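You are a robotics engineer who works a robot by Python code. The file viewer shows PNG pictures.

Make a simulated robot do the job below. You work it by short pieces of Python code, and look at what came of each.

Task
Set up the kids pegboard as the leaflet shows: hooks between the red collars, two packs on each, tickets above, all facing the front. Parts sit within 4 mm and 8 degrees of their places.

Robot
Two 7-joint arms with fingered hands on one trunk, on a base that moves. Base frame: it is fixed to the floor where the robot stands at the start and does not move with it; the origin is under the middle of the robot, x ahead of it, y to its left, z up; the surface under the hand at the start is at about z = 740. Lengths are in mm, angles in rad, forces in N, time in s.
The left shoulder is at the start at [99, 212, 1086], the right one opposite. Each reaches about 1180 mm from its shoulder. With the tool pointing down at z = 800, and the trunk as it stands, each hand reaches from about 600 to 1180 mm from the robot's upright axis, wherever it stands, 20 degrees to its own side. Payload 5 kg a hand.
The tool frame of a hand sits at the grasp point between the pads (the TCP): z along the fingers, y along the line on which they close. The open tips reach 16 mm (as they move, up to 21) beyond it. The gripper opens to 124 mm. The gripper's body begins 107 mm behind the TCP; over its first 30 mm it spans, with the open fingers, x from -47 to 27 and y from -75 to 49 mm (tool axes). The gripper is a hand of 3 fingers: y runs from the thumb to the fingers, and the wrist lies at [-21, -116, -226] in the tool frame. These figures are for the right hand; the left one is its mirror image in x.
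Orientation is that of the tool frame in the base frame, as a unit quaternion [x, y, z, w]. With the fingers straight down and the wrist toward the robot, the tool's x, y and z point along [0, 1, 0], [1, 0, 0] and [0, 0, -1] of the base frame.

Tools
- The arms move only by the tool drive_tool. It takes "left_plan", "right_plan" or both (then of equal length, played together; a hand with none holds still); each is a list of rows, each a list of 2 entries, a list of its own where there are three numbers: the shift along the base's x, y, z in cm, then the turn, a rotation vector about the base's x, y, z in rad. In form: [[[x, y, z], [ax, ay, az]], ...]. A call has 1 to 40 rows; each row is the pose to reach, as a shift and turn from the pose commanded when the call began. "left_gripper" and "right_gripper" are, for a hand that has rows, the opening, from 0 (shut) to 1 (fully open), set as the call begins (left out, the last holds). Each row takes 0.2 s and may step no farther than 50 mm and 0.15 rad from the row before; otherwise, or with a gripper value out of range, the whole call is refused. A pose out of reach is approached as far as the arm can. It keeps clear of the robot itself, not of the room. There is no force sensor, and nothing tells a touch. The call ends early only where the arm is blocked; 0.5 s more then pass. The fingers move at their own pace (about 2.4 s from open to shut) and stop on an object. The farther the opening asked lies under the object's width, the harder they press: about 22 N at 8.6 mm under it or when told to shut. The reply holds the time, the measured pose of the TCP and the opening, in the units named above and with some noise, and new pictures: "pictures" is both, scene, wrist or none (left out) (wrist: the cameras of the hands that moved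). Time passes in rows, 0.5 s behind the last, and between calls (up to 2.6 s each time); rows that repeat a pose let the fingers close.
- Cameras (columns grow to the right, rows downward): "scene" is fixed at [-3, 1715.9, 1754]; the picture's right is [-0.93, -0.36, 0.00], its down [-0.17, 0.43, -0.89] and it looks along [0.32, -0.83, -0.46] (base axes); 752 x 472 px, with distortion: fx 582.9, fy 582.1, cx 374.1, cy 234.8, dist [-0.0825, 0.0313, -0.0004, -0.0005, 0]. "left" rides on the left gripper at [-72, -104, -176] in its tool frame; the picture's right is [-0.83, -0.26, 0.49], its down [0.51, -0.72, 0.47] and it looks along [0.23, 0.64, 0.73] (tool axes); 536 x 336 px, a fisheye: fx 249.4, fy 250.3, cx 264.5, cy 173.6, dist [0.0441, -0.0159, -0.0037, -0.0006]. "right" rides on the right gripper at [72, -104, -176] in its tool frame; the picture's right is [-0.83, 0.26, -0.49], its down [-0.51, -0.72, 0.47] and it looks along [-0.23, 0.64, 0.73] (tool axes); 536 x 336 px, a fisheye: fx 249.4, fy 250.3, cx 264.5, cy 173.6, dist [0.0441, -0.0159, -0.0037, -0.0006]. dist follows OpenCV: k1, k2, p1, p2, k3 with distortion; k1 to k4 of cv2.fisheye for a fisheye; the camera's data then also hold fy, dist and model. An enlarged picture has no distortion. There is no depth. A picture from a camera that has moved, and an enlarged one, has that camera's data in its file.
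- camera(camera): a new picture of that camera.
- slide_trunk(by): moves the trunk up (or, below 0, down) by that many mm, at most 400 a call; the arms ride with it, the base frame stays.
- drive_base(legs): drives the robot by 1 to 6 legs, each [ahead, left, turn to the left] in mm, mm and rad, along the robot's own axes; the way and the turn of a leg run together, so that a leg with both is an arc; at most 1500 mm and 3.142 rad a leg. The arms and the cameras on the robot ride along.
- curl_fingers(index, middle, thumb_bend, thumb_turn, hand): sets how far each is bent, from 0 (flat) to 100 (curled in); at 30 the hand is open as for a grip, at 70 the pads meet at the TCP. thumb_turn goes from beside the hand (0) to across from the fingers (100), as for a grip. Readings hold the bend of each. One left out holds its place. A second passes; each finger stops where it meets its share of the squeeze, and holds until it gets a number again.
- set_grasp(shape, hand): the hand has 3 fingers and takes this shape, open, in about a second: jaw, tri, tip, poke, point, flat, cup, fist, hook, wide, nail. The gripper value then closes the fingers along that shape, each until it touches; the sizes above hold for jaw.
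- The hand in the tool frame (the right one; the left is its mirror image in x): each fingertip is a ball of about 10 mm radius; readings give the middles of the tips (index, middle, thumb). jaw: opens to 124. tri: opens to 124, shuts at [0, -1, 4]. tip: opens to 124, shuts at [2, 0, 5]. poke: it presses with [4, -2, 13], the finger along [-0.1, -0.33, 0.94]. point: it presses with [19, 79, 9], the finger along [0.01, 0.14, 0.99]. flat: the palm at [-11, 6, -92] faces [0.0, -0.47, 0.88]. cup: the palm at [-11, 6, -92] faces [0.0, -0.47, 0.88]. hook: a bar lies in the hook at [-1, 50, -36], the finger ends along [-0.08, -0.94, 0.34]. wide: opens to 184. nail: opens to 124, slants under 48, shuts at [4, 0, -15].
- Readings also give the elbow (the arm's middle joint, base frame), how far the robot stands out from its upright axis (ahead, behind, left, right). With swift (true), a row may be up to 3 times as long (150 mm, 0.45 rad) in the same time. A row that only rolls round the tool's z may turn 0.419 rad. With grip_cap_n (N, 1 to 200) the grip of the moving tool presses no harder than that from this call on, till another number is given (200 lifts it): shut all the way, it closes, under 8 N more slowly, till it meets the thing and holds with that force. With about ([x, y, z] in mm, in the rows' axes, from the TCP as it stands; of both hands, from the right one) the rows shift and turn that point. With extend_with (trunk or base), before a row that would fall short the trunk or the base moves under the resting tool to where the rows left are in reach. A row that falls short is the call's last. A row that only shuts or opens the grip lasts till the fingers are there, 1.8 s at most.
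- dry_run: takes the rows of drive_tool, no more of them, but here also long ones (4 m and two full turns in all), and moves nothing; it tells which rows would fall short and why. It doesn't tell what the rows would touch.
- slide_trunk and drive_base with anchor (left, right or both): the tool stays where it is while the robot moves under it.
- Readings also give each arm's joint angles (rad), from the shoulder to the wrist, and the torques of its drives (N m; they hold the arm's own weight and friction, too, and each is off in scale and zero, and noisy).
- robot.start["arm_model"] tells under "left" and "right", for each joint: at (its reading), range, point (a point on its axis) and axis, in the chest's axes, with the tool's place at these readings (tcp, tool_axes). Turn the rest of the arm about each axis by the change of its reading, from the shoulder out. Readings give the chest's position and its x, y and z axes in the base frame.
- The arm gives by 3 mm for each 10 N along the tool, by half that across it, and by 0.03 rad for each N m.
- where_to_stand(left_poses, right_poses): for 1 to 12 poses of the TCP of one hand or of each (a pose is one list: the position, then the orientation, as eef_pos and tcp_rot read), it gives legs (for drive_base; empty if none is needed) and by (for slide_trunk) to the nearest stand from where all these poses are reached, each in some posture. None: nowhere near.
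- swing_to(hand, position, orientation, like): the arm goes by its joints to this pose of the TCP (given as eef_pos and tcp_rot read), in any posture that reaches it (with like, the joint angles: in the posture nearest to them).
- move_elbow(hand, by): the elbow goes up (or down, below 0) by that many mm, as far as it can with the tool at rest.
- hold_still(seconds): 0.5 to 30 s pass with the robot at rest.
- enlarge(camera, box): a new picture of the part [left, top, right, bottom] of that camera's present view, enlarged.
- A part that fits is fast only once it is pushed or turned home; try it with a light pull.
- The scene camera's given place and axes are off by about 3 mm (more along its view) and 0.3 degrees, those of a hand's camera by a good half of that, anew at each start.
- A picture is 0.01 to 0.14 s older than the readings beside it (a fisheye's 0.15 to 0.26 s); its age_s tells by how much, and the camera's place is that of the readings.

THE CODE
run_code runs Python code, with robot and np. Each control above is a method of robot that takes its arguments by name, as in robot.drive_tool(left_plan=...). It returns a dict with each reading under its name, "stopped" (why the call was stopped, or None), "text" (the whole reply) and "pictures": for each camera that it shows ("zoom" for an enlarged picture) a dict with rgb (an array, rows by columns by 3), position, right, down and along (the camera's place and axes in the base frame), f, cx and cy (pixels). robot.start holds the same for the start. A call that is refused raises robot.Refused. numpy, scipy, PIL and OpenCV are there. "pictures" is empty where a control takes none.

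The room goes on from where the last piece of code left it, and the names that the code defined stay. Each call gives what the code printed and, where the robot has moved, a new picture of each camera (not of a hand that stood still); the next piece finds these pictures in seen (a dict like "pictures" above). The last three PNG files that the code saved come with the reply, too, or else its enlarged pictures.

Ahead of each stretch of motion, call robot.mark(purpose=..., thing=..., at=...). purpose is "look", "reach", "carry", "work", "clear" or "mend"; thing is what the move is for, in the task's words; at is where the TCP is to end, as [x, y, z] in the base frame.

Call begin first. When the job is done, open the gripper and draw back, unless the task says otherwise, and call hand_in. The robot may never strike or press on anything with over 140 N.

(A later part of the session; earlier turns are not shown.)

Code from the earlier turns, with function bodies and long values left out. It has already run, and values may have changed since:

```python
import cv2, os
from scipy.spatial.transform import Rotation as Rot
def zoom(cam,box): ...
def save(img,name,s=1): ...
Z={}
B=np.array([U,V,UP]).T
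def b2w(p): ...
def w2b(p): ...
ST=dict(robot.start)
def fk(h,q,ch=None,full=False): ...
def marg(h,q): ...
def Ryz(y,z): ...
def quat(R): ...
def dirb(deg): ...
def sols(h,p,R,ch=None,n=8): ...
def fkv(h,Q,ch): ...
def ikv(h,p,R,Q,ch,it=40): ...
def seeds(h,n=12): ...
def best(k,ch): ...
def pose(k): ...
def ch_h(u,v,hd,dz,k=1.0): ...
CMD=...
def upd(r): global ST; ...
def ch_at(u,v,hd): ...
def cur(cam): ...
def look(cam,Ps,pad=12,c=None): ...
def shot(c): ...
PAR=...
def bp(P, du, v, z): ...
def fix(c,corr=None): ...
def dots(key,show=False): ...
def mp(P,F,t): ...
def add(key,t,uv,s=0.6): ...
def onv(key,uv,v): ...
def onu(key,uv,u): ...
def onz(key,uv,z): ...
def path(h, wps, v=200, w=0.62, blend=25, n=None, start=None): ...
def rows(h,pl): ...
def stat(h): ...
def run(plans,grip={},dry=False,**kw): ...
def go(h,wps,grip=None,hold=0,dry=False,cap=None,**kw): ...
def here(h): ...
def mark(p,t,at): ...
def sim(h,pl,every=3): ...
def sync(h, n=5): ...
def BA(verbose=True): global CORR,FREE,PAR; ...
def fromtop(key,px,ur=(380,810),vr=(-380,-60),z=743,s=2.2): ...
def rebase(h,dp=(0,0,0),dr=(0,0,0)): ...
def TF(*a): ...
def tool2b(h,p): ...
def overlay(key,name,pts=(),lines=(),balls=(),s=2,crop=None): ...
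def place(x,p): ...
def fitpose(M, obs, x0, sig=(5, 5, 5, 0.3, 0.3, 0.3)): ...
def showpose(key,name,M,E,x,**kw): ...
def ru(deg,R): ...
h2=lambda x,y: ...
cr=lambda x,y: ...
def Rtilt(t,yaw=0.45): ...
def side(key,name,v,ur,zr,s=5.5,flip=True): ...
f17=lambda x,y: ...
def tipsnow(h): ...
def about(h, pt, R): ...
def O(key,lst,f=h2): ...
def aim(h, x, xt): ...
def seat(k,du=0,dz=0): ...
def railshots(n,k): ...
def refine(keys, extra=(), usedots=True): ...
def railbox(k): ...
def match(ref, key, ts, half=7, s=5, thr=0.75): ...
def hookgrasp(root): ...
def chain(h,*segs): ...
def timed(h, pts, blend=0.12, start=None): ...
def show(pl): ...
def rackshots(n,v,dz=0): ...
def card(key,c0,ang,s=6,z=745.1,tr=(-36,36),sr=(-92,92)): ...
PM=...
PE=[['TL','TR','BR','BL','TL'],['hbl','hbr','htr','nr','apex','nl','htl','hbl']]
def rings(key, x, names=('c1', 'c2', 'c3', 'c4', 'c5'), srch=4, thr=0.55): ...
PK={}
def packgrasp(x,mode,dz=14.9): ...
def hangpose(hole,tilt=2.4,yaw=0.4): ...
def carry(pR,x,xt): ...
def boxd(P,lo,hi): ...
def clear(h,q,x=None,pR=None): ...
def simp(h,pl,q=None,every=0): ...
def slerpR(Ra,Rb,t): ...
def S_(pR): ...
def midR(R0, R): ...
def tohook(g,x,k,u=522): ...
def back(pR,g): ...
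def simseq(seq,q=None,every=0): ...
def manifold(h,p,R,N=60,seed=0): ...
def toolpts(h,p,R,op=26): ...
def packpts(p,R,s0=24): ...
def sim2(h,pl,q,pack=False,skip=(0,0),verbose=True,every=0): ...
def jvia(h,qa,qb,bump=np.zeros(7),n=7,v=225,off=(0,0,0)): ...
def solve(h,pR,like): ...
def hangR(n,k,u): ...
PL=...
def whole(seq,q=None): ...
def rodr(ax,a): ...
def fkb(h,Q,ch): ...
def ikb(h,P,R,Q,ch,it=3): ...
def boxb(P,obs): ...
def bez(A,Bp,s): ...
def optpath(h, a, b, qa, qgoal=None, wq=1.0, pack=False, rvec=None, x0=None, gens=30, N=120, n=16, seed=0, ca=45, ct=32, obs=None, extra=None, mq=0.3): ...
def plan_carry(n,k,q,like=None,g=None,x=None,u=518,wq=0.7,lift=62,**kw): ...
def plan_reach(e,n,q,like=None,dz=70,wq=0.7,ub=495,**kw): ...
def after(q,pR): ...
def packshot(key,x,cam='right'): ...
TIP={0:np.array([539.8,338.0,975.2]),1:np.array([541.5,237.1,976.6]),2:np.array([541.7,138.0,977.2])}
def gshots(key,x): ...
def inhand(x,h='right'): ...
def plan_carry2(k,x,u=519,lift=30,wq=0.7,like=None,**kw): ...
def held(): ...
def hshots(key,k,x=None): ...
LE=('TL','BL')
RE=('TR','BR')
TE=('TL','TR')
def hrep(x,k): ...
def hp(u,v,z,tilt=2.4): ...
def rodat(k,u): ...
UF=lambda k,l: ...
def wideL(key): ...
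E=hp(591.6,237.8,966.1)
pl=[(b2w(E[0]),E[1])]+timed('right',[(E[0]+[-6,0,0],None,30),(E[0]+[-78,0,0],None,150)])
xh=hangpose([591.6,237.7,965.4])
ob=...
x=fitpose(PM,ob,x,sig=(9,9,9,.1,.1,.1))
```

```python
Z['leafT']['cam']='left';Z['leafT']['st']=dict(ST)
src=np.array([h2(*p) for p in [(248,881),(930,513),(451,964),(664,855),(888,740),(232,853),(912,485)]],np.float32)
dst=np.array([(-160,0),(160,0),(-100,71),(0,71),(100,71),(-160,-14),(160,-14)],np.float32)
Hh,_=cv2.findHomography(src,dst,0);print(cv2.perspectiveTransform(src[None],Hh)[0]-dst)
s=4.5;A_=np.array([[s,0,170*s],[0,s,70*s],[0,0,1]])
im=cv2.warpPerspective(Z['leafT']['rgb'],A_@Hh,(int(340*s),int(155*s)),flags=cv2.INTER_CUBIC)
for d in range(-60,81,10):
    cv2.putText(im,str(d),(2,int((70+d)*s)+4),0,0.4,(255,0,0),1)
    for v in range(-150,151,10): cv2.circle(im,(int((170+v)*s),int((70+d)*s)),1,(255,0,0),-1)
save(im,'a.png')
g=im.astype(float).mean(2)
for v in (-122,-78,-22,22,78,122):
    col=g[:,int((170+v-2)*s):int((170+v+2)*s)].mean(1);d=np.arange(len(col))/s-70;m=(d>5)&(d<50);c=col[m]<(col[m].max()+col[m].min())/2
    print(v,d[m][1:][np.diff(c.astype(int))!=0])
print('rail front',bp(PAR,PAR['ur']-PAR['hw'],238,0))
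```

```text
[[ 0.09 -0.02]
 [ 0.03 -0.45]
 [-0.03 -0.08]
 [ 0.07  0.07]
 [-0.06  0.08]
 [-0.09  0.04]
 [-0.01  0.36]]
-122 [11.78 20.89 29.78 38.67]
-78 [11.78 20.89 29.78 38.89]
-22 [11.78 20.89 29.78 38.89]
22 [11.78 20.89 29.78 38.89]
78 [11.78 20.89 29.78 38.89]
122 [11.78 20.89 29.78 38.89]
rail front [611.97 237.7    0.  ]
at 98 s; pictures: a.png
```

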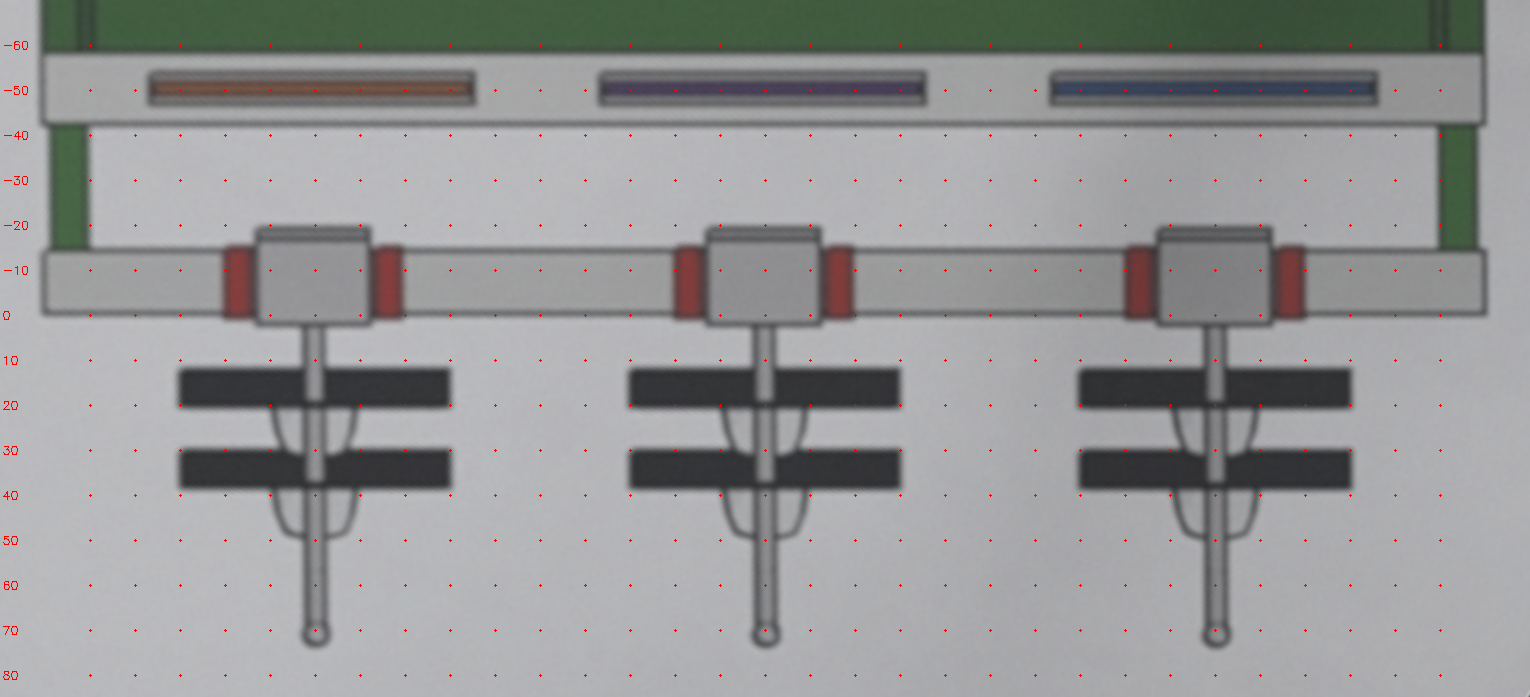

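```python
UF=lambda k,l:(591.45,573.45)[l]+0.7*k
ZG=761.8
PK['O1'][:2]=[496.4,-130.0];PK['B2'][:2]=[526.4,-267.0];PK['P2'][:2]=[675.8,-299.2];PK['B1'][:2]=[705.2,-129.0];PK['O2'][:2]=[454.2,-261.5];PK['O2'][5]=np.radians(-89.0)
def gpose(n):
    g=packgrasp(PK[n],'dn');g[0][2]=ZG;e=Rot.from_rotvec(PK[n][3:]).apply([1,0,0]);return g[0]+0.8*e,g[1]
def plan_reach2(n,like=None,wq=0.7,ub=None,stop=0,dz=85,first=[],**kw):
    q=np.array(ST['right_joint angles']);g=gpose(n);e=(here('right'),CMD['right'][1]);a=e if ub is None else (np.array([ub,e[0][1],e[0][2]]),e[1]);b=(g[0]+[0,0,dz],g[1])
    qa=solve('right',a,q);qb=solve('right',b,PL[n] if like is None else like)
    pts=first+([] if ub is None else [(a[0],a[1],150)])+optpath('right',a,b,qa,qb,wq,**kw)+[(g[0]+[0,0,stop+22],g[1],150),(g[0]+[0,0,stop+4],g[1],45),(g[0]+[0,0,stop],g[1],20)]
    pl=timed('right',pts);sim2('right',pl,q,skip=(3,7));show(pl);return pl,g
pl,g=plan_reach2('O1')
r=run({'right':list(pl)},dry=True)
```

```text
cost 6.2 margin 0.29 arm 60 tool 32 x [-0.01  1.28  0.18 -0.29  1.31  0.3  -0.18  0.31 -0.42 -0.5   0.04  0.08]
n 21 err 0.0 margin 0.29 dq 0.22 | arm 61 hand-rods r8 | tool 32 fing-packs r8 q [ 1.23  1.06 -1.19  1.6   1.85 -1.04 -1.3 ] elb [ 186. -457. 1116.]
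21 rows [(499, 238, 919), (500, 237, 918), (500, 234, 917), (500, 227, 915), (500, 216, 913), (500, 199, 910), (499, 176, 906), (499, 145, 900), (500, 107, 893), (502, 65, 886), (504, 23, 878), (508, -20, 869), (513, -62, 861), (518, -102, 851), (521, -124, 832), (521, -128, 805), (521, -128, 784), (521, -128, 773), (521, -128, 766), (521, -128, 762), (521, -128, 762)]
21 rows: every row is in reach
right fingertips at the last pose, as now bent (base frame): [[460.0, -245.0, 757.0], [484.0, -248.0, 757.0], [460.0, -293.0, 758.0]]
at 98 s; pictures: scene
```

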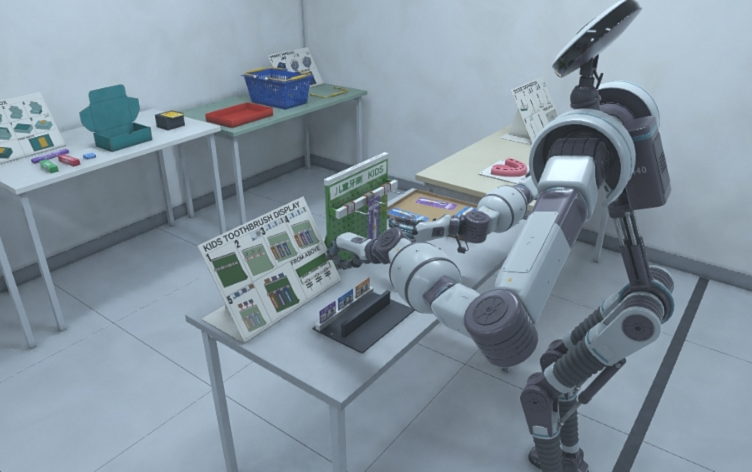

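```python
mark('reach','first orange pack',g[0])
r=run({'right':pl+[pl[-1]]})
def gcheck(key,n):
    gshots(key,PK[n]);ob=rings(key+'R',PK[n]);x=fitpose(PM,ob,PK[n],sig=(9,9,9,.003,.003,.1))
    Rm=Rot.from_rotvec(x[3:]);print('tips on card (s,t,h)',Rm.inv().apply(tipsnow('right')-x[:3]));return x
x=gcheck('o1b','O1')
```

```text
right t 102.9 cmd [ 521.12 -127.97  761.8 ] err [-1.39 -1.15  0.9 ] rot [-1.97 -0.36  6.03] open 27.2 q [ 1.21  1.05 -1.17  1.6   1.84 -1.06 -1.3 ] elb [ 186. -456. 1114.]
[[ 509.6  -106.53  757.35]
 [ 532.9  -104.28  756.96]
 [ 521.88 -153.43  758.55]]
pos [ 496.49 -128.14  744.81] rot deg [-0.   -0.01  4.65] sd [0.29 1.04 1.82] [0.17 0.17 0.56] res [0.11 0.18 0.21 0.18]
tips on card (s,t,h) [[ 14.83  20.47  12.54]
 [ 38.23  20.83  12.14]
 [ 23.26 -27.27  13.74]]
at 103 s; pictures: scene, right, a.png, b.png
```

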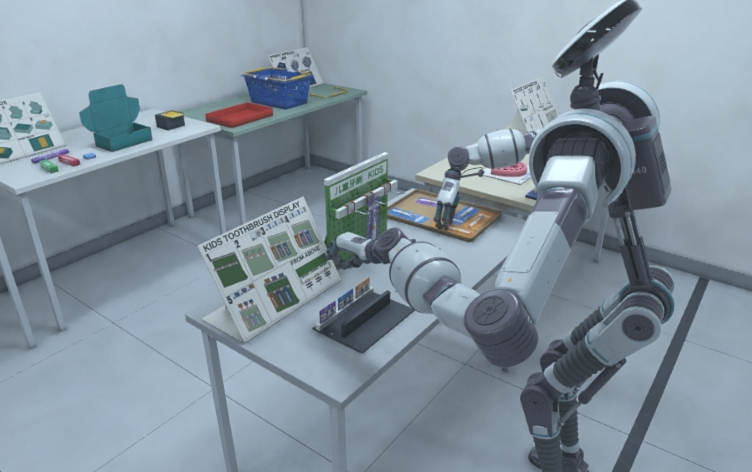

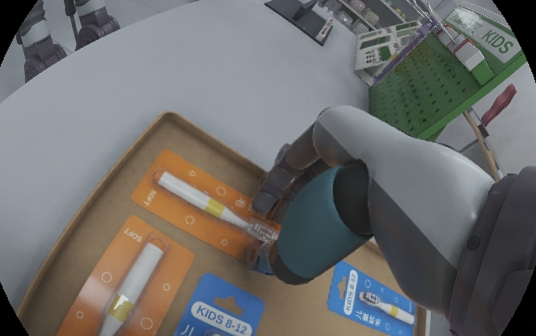

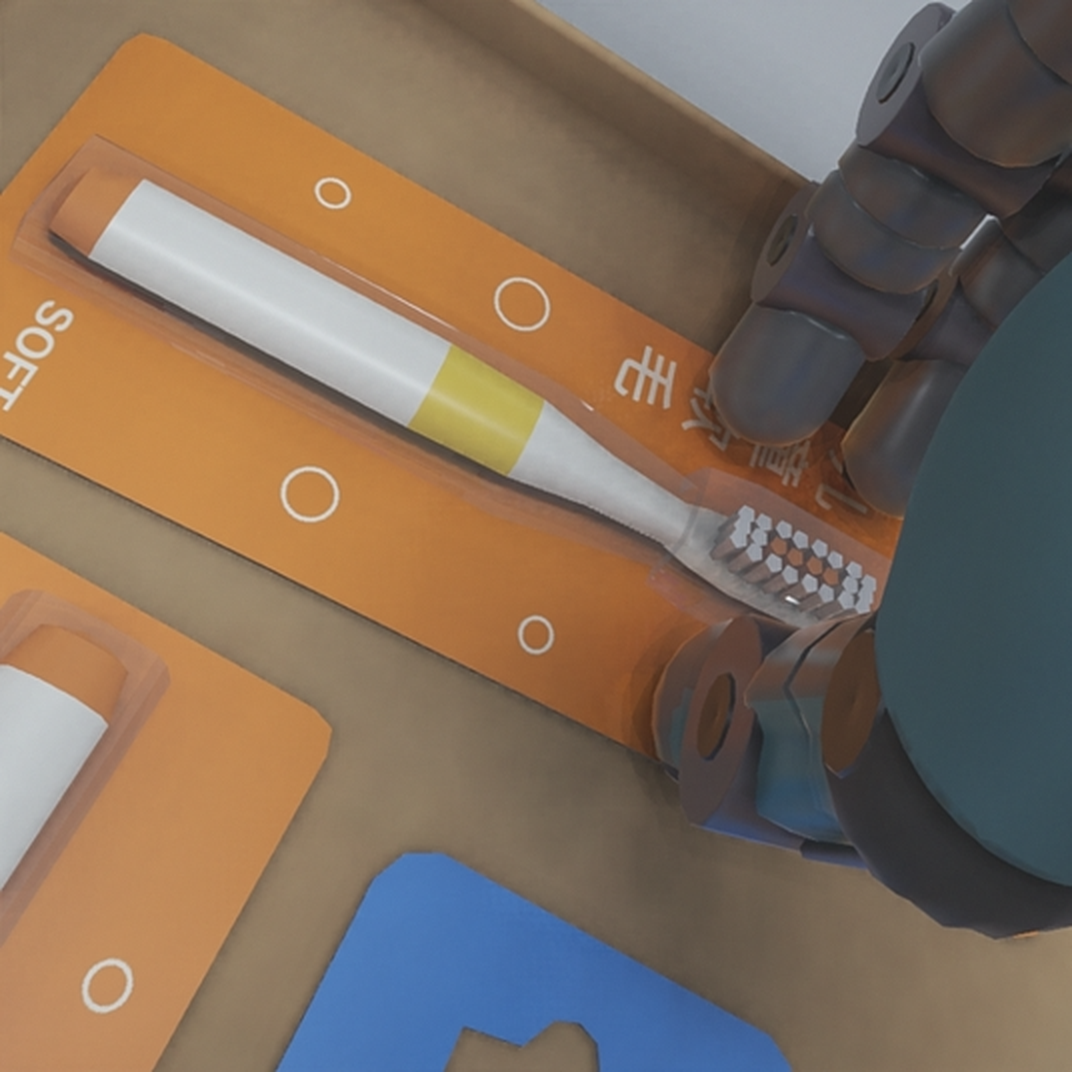

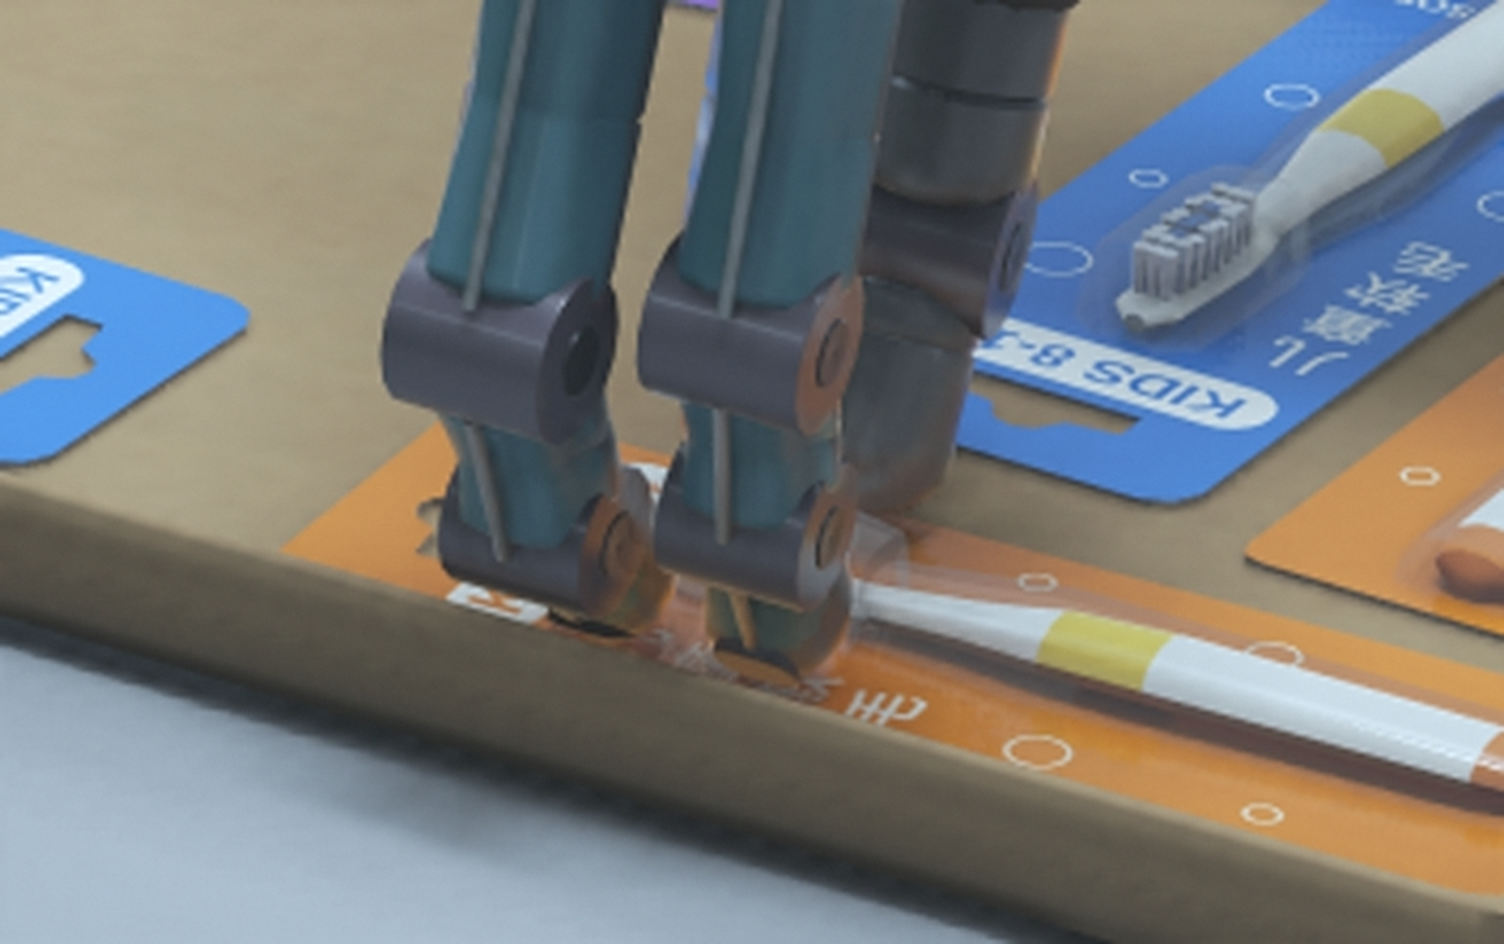

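```python
G=here('right')+[1.4,0.8,0];Rg=CMD['right'][1]
r=run({'right':[(b2w(G),Rg)]*3},{'right':0},grip_cap_n=12);print(ST['right_fingertips'],ST['right_bend'])
x=gcheck('o1c','O1')
```

```text
right t 104.0 cmd [ 522.52 -127.17  761.8 ] err [-0.28 -0.91  1.3 ] rot [-1.97 -0.36  6.03] open 15.4 q [ 1.22  1.05 -1.17  1.59  1.84 -1.06 -1.3 ] elb [ 186. -455. 1115.]
[[8.3, 17.8, 5.2], [-15.2, 16.0, 5.0], [-0.3, -18.5, 3.2]] [65.0, 66.0, 65.0, 100.0]
[[ 512.4  -111.08  757.86]
 [ 535.97 -110.81  758.07]
 [ 524.17 -146.48  759.94]]
pos [ 499.09 -128.88  743.64] rot deg [-0.   -0.01  3.53] sd [0.3  1.07 1.85] [0.17 0.17 0.58] res [0.19 0.19 0.31 0.17]
tips on card (s,t,h) [[ 14.39  16.94  14.22]
 [ 37.93  15.77  14.42]
 [ 23.95 -19.11  16.29]]
at 104 s; pictures: scene, right, a.png, b.png
```

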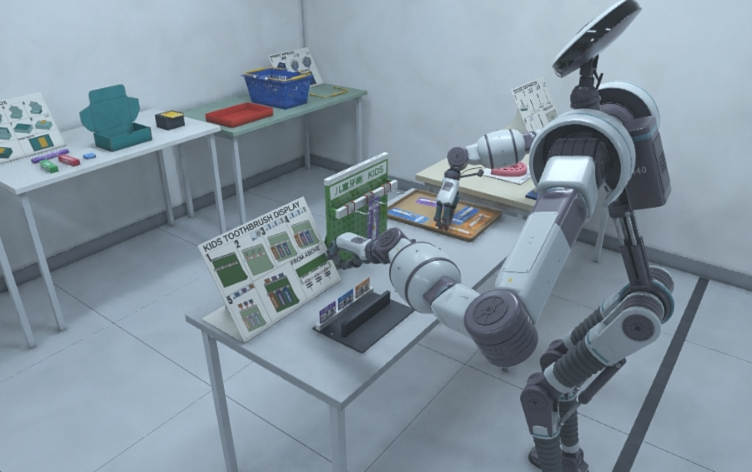

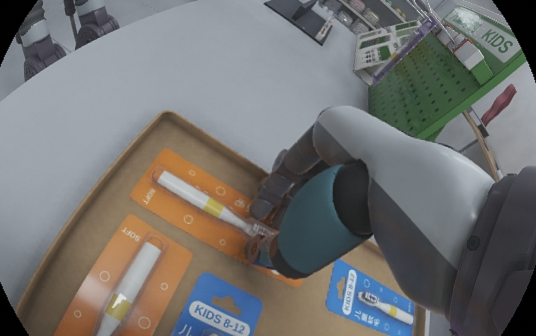

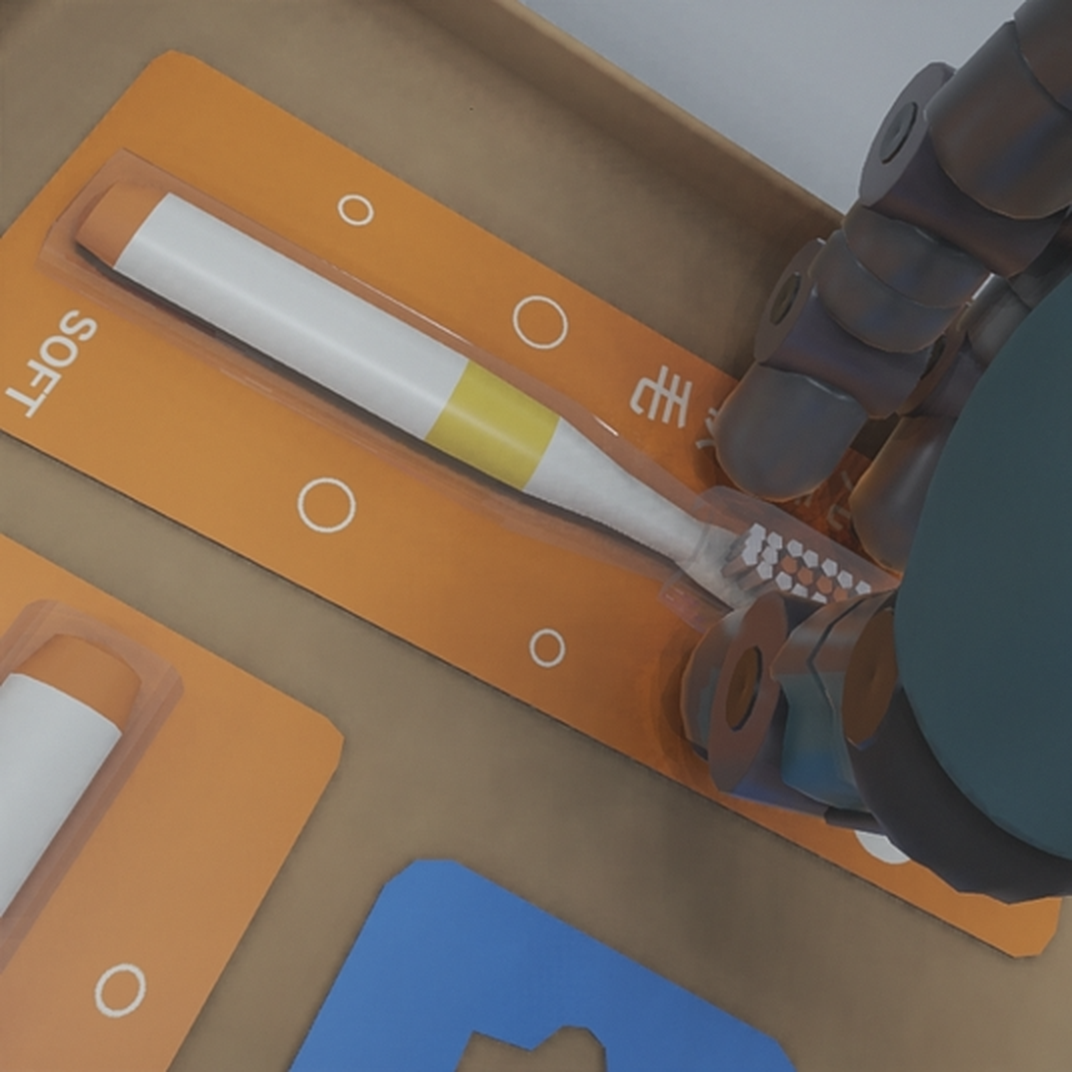

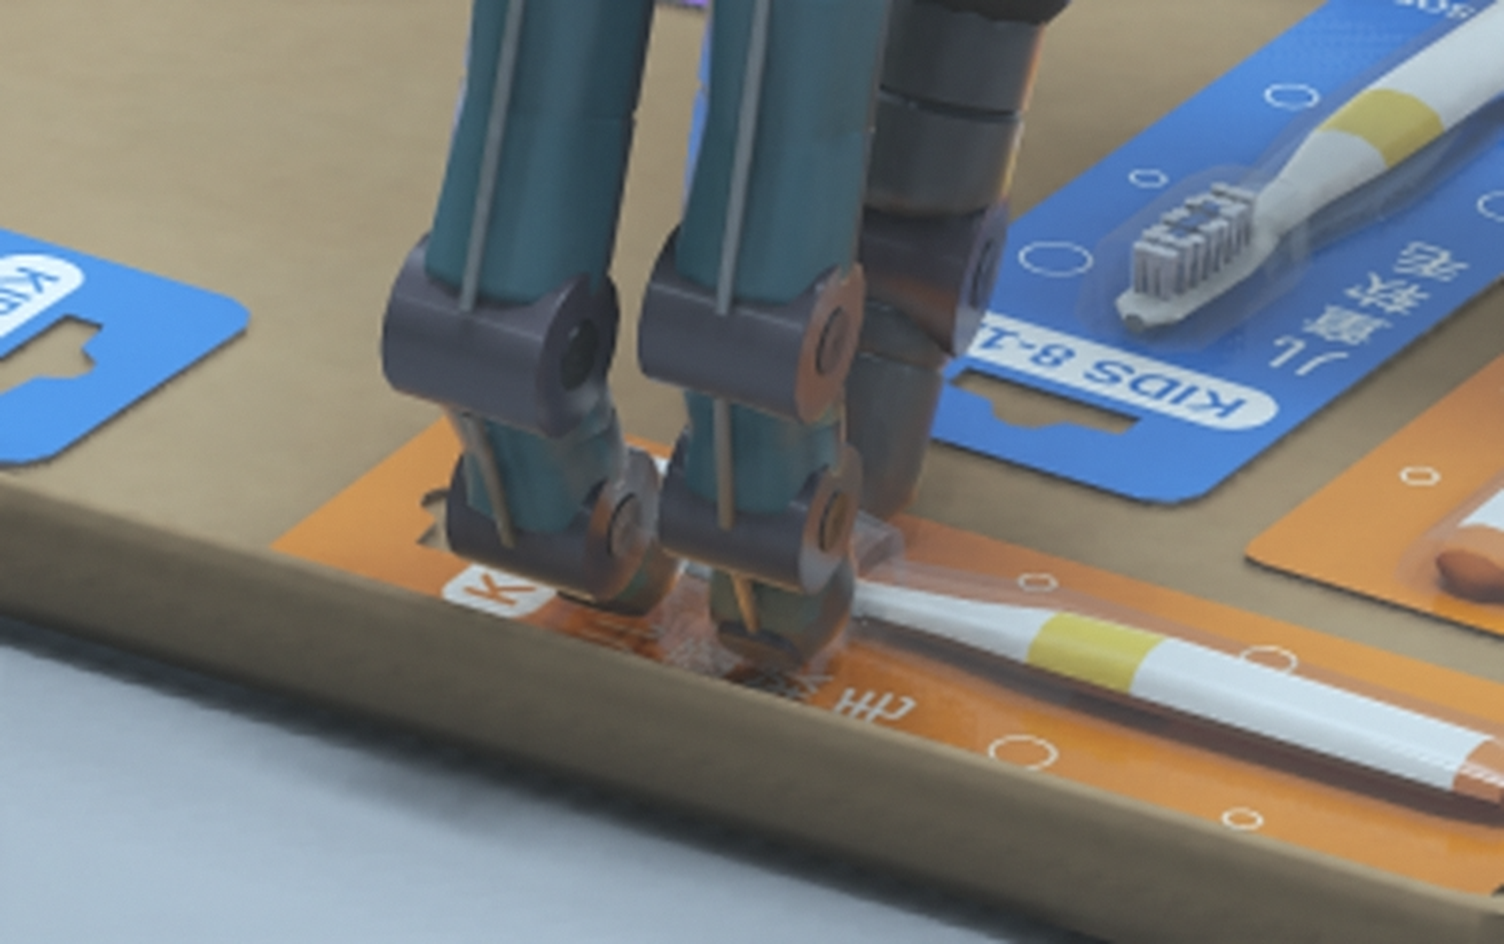

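```python
mark('carry','first orange pack',(574,338,920))
G=here('right');Rg=CMD['right'][1]
r=run({'right':[(b2w(G+[0,0,d]),Rg) for d in (1.5,5,12,21,26)]});print(ST['right_fingertips'])
def liftcheck(key,x,dz):
    xl=x.copy();xl[2]=745.3+dz;gshots(key,xl)
    ob=rings(key+'R',xl,srch=6);x=fitpose(PM,ob,xl,sig=(9,9,2,.05,.05,.1))
    ob=rings(key+'R',x)+rings(key+'S',x,thr=0.45,srch=4);x=fitpose(PM,ob,x,sig=(9,9,9,.05,.05,.1));inhand(x);return x
x=liftcheck('o1d',x,26)
```

```text
right t 105.4 cmd [ 522.52 -127.17  787.8 ] err [-0.5  -0.87  0.3 ] rot [-3.93 -0.73  6.03] open 14.4 q [ 1.23  1.07 -1.15  1.63  1.84 -1.08 -1.27] elb [ 186. -462. 1123.]
[[9.2, 17.2, 5.0], [-16.3, 16.3, 4.3], [0.4, -16.6, 3.8]]
[[ 511.34 -111.73  783.03]
 [ 536.82 -110.38  783.74]
 [ 523.08 -144.62  784.37]]
pos [ 497.57 -126.55  771.2 ] rot deg [-0.12 -0.95  1.95] sd [0.28 0.94 1.61] [1.63 1.69 0.68] res [0.09 0.02 0.11 0.06]
pos [ 497.21 -127.5   772.43] rot deg [-0.06 -0.73  1.88] sd [0.29 0.4  0.57] [1.19 1.73 0.66] res [0.4  0.22 0.38 0.44 0.84 0.91]
in hand: hole [-44.96  -1.72  14.48] rot [ 0.09 -0.73  2.82]
at 105 s; pictures: scene, right, a.png, b.png
```

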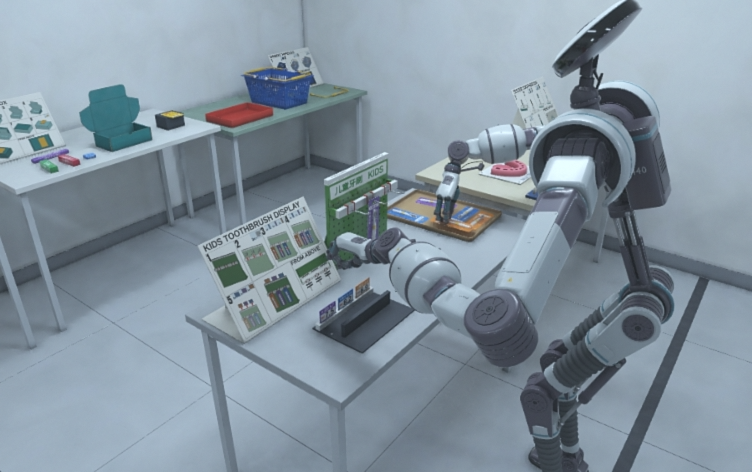

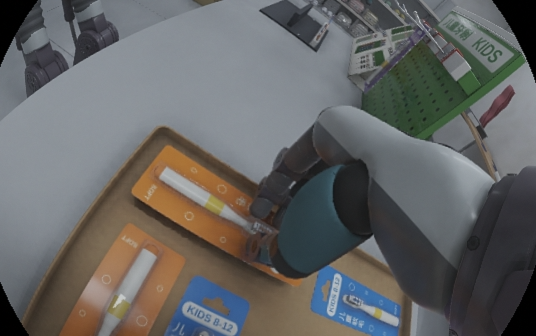

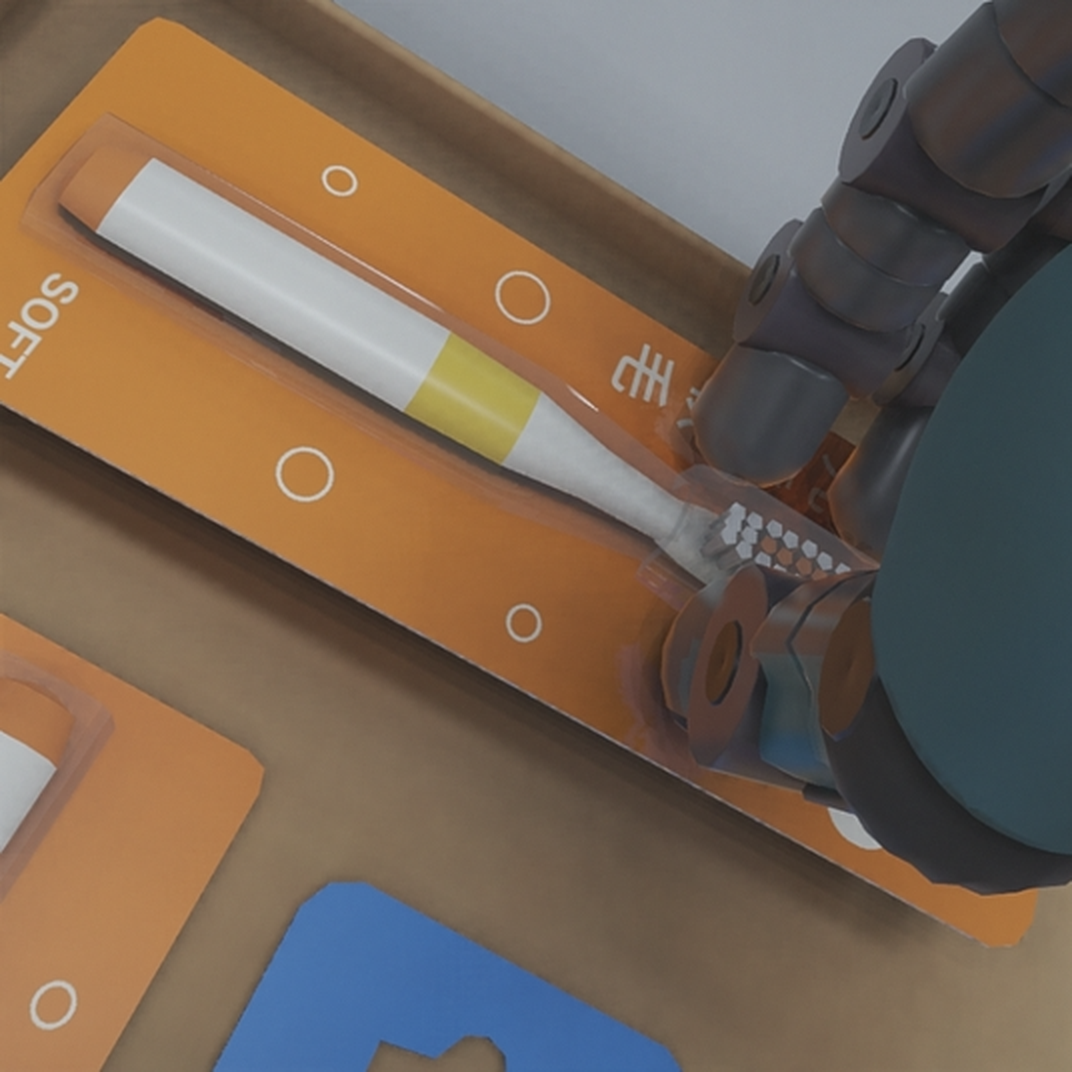

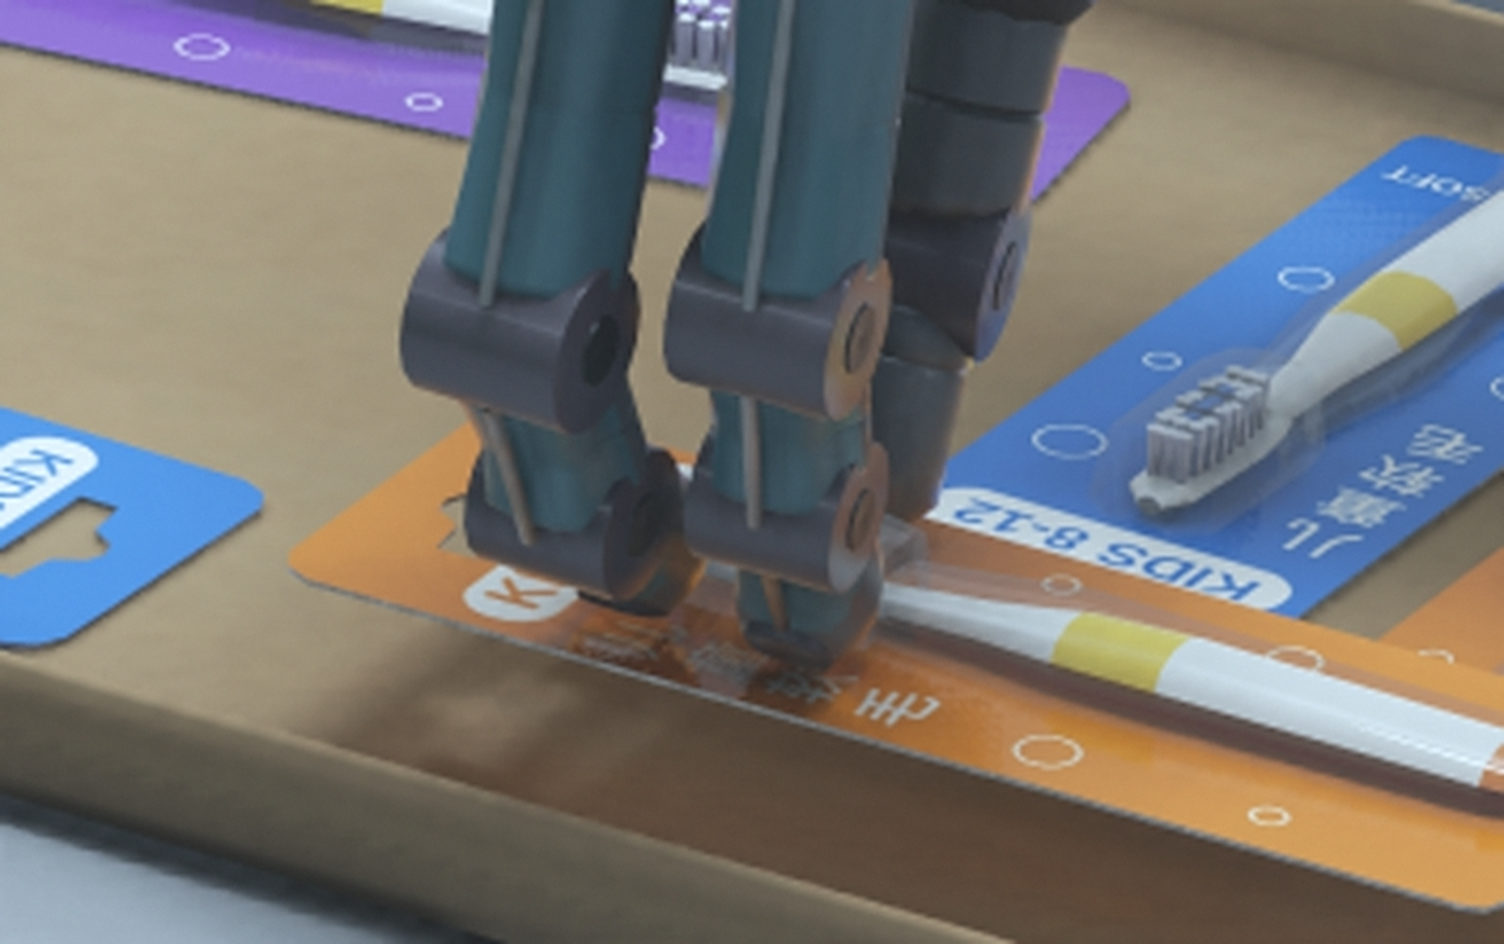

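```python
def nominal(hole=(-46,0,16),rot=(-1.3,0.3,0)):
    p,R=CMD['right'];Rb=Rot.from_matrix(B.T@R);Rm=Rb*Rot.from_rotvec(np.radians(rot))*Rot.from_euler('y',180,degrees=True)
    return np.r_[w2b(p)+Rb.apply(hole)-Rm.apply(PM['hole']),Rm.as_rotvec()]
x=nominal(hole=(-46,-1,16),rot=(-1.3,0.3,1.2));inhand(x)
pl,pR=plan_carry2(0,x,u=521,lift=35)
r=run({'right':list(pl)},dry=True)
```

```text
in hand: hole [-46.  -1.  16.] rot [-1.3  0.3  1.2]
  cost 6.7 margin 0.29 arm 80 tool 32 x [-0.63 -0.39 -0.14 -0.51  0.9  -0.37 -0.22  0.33  0.15 -0.34  0.4  -0.19]
n 19 err 0.0 margin 0.28 dq 0.21 | arm 80 cam-table r18 | tool 31 pack-rods r13 q [ 1.12  0.43 -1.49  1.98 -0.82 -0.96 -0.07] elb [ 263. -216.  950.]
19 rows [(522, -126, 801), (515, -114, 820), (501, -81, 830), (487, -40, 835), (477, 2, 840), (470, 44, 846), (465, 87, 852), (463, 130, 858), (462, 171, 866), (464, 207, 874), (466, 239, 882), (470, 265, 891), (474, 287, 900), (479, 305, 909), (484, 319, 918), (491, 329, 926), (501, 336, 928), (506, 338, 928), (507, 338, 928)]
19 rows: every row is in reach
right fingertips at the last pose, as now bent (base frame): [[592.0, 197.0, 919.0], [591.0, 197.0, 944.0], [579.0, 165.0, 929.0]]
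at 105 s; pictures: scene
```

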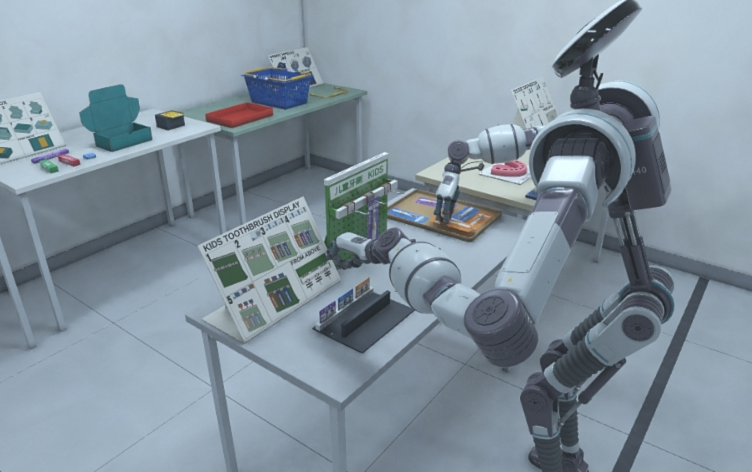

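```python
g0=(here('right'),CMD['right'][1]);x0=x.copy()
r=run({'right':pl+[pl[-1]]});print(ST['right_fingertips'])
def hshots(key,k,x=None,show_='RSL'):
    x=held() if x is None else x;P=[place(x,(s,t,0)) for s in(-60,88) for t in(-32,32)]
    wideL(key+'W')
    Z[key+'R']=look('right',P,4)
    Z[key+'RW']=look('right',[[655,v,z] for v in (max(90,TIP[k][1]-150),TIP[k][1]+40) for z in (790,940)],2);refine(key+'RW')
    Z[key+'S']=look('scene',[place(x,(s,t,0)) for s in(20,88) for t in(-32,32)]+[TIP[k],TIP[k]+[70,0,0]],2)
    Z[key+'L']=look('left',[place(x,(s,t,0)) for s in(20,88) for t in(-32,32)]+[TIP[k],TIP[k]+[70,0,0]],5)
    for c,n in zip(show_,'abc'): showpose(key+c,n+'.png',PM,PE,x,balls=[(TIP[k],2.8)])
hshots('o1e',0)
```

```text
right t 109.5 cmd [507.2  338.3  928.48] err [-1.86 -0.28  0.52] rot [-2.11  4.02  2.35] open 14.4 q [ 1.11  0.43 -1.47  1.99 -0.81 -0.95 -0.09] elb [ 258. -217.  947.]
[[9.2, 17.2, 5.0], [-16.3, 16.3, 4.3], [0.4, -16.6, 3.8]]
['o1eW'] 17 corr [ 1.19  1.08 -0.12] [ 0.69 -0.11  1.61] rms 0.13 []
['o1eRW'] 23 corr [ 2.85  1.02 -0.56] [-2.76  0.89  0.14] rms 0.08 []
at 110 s; pictures: scene, right, a.png, b.png, c.png
```

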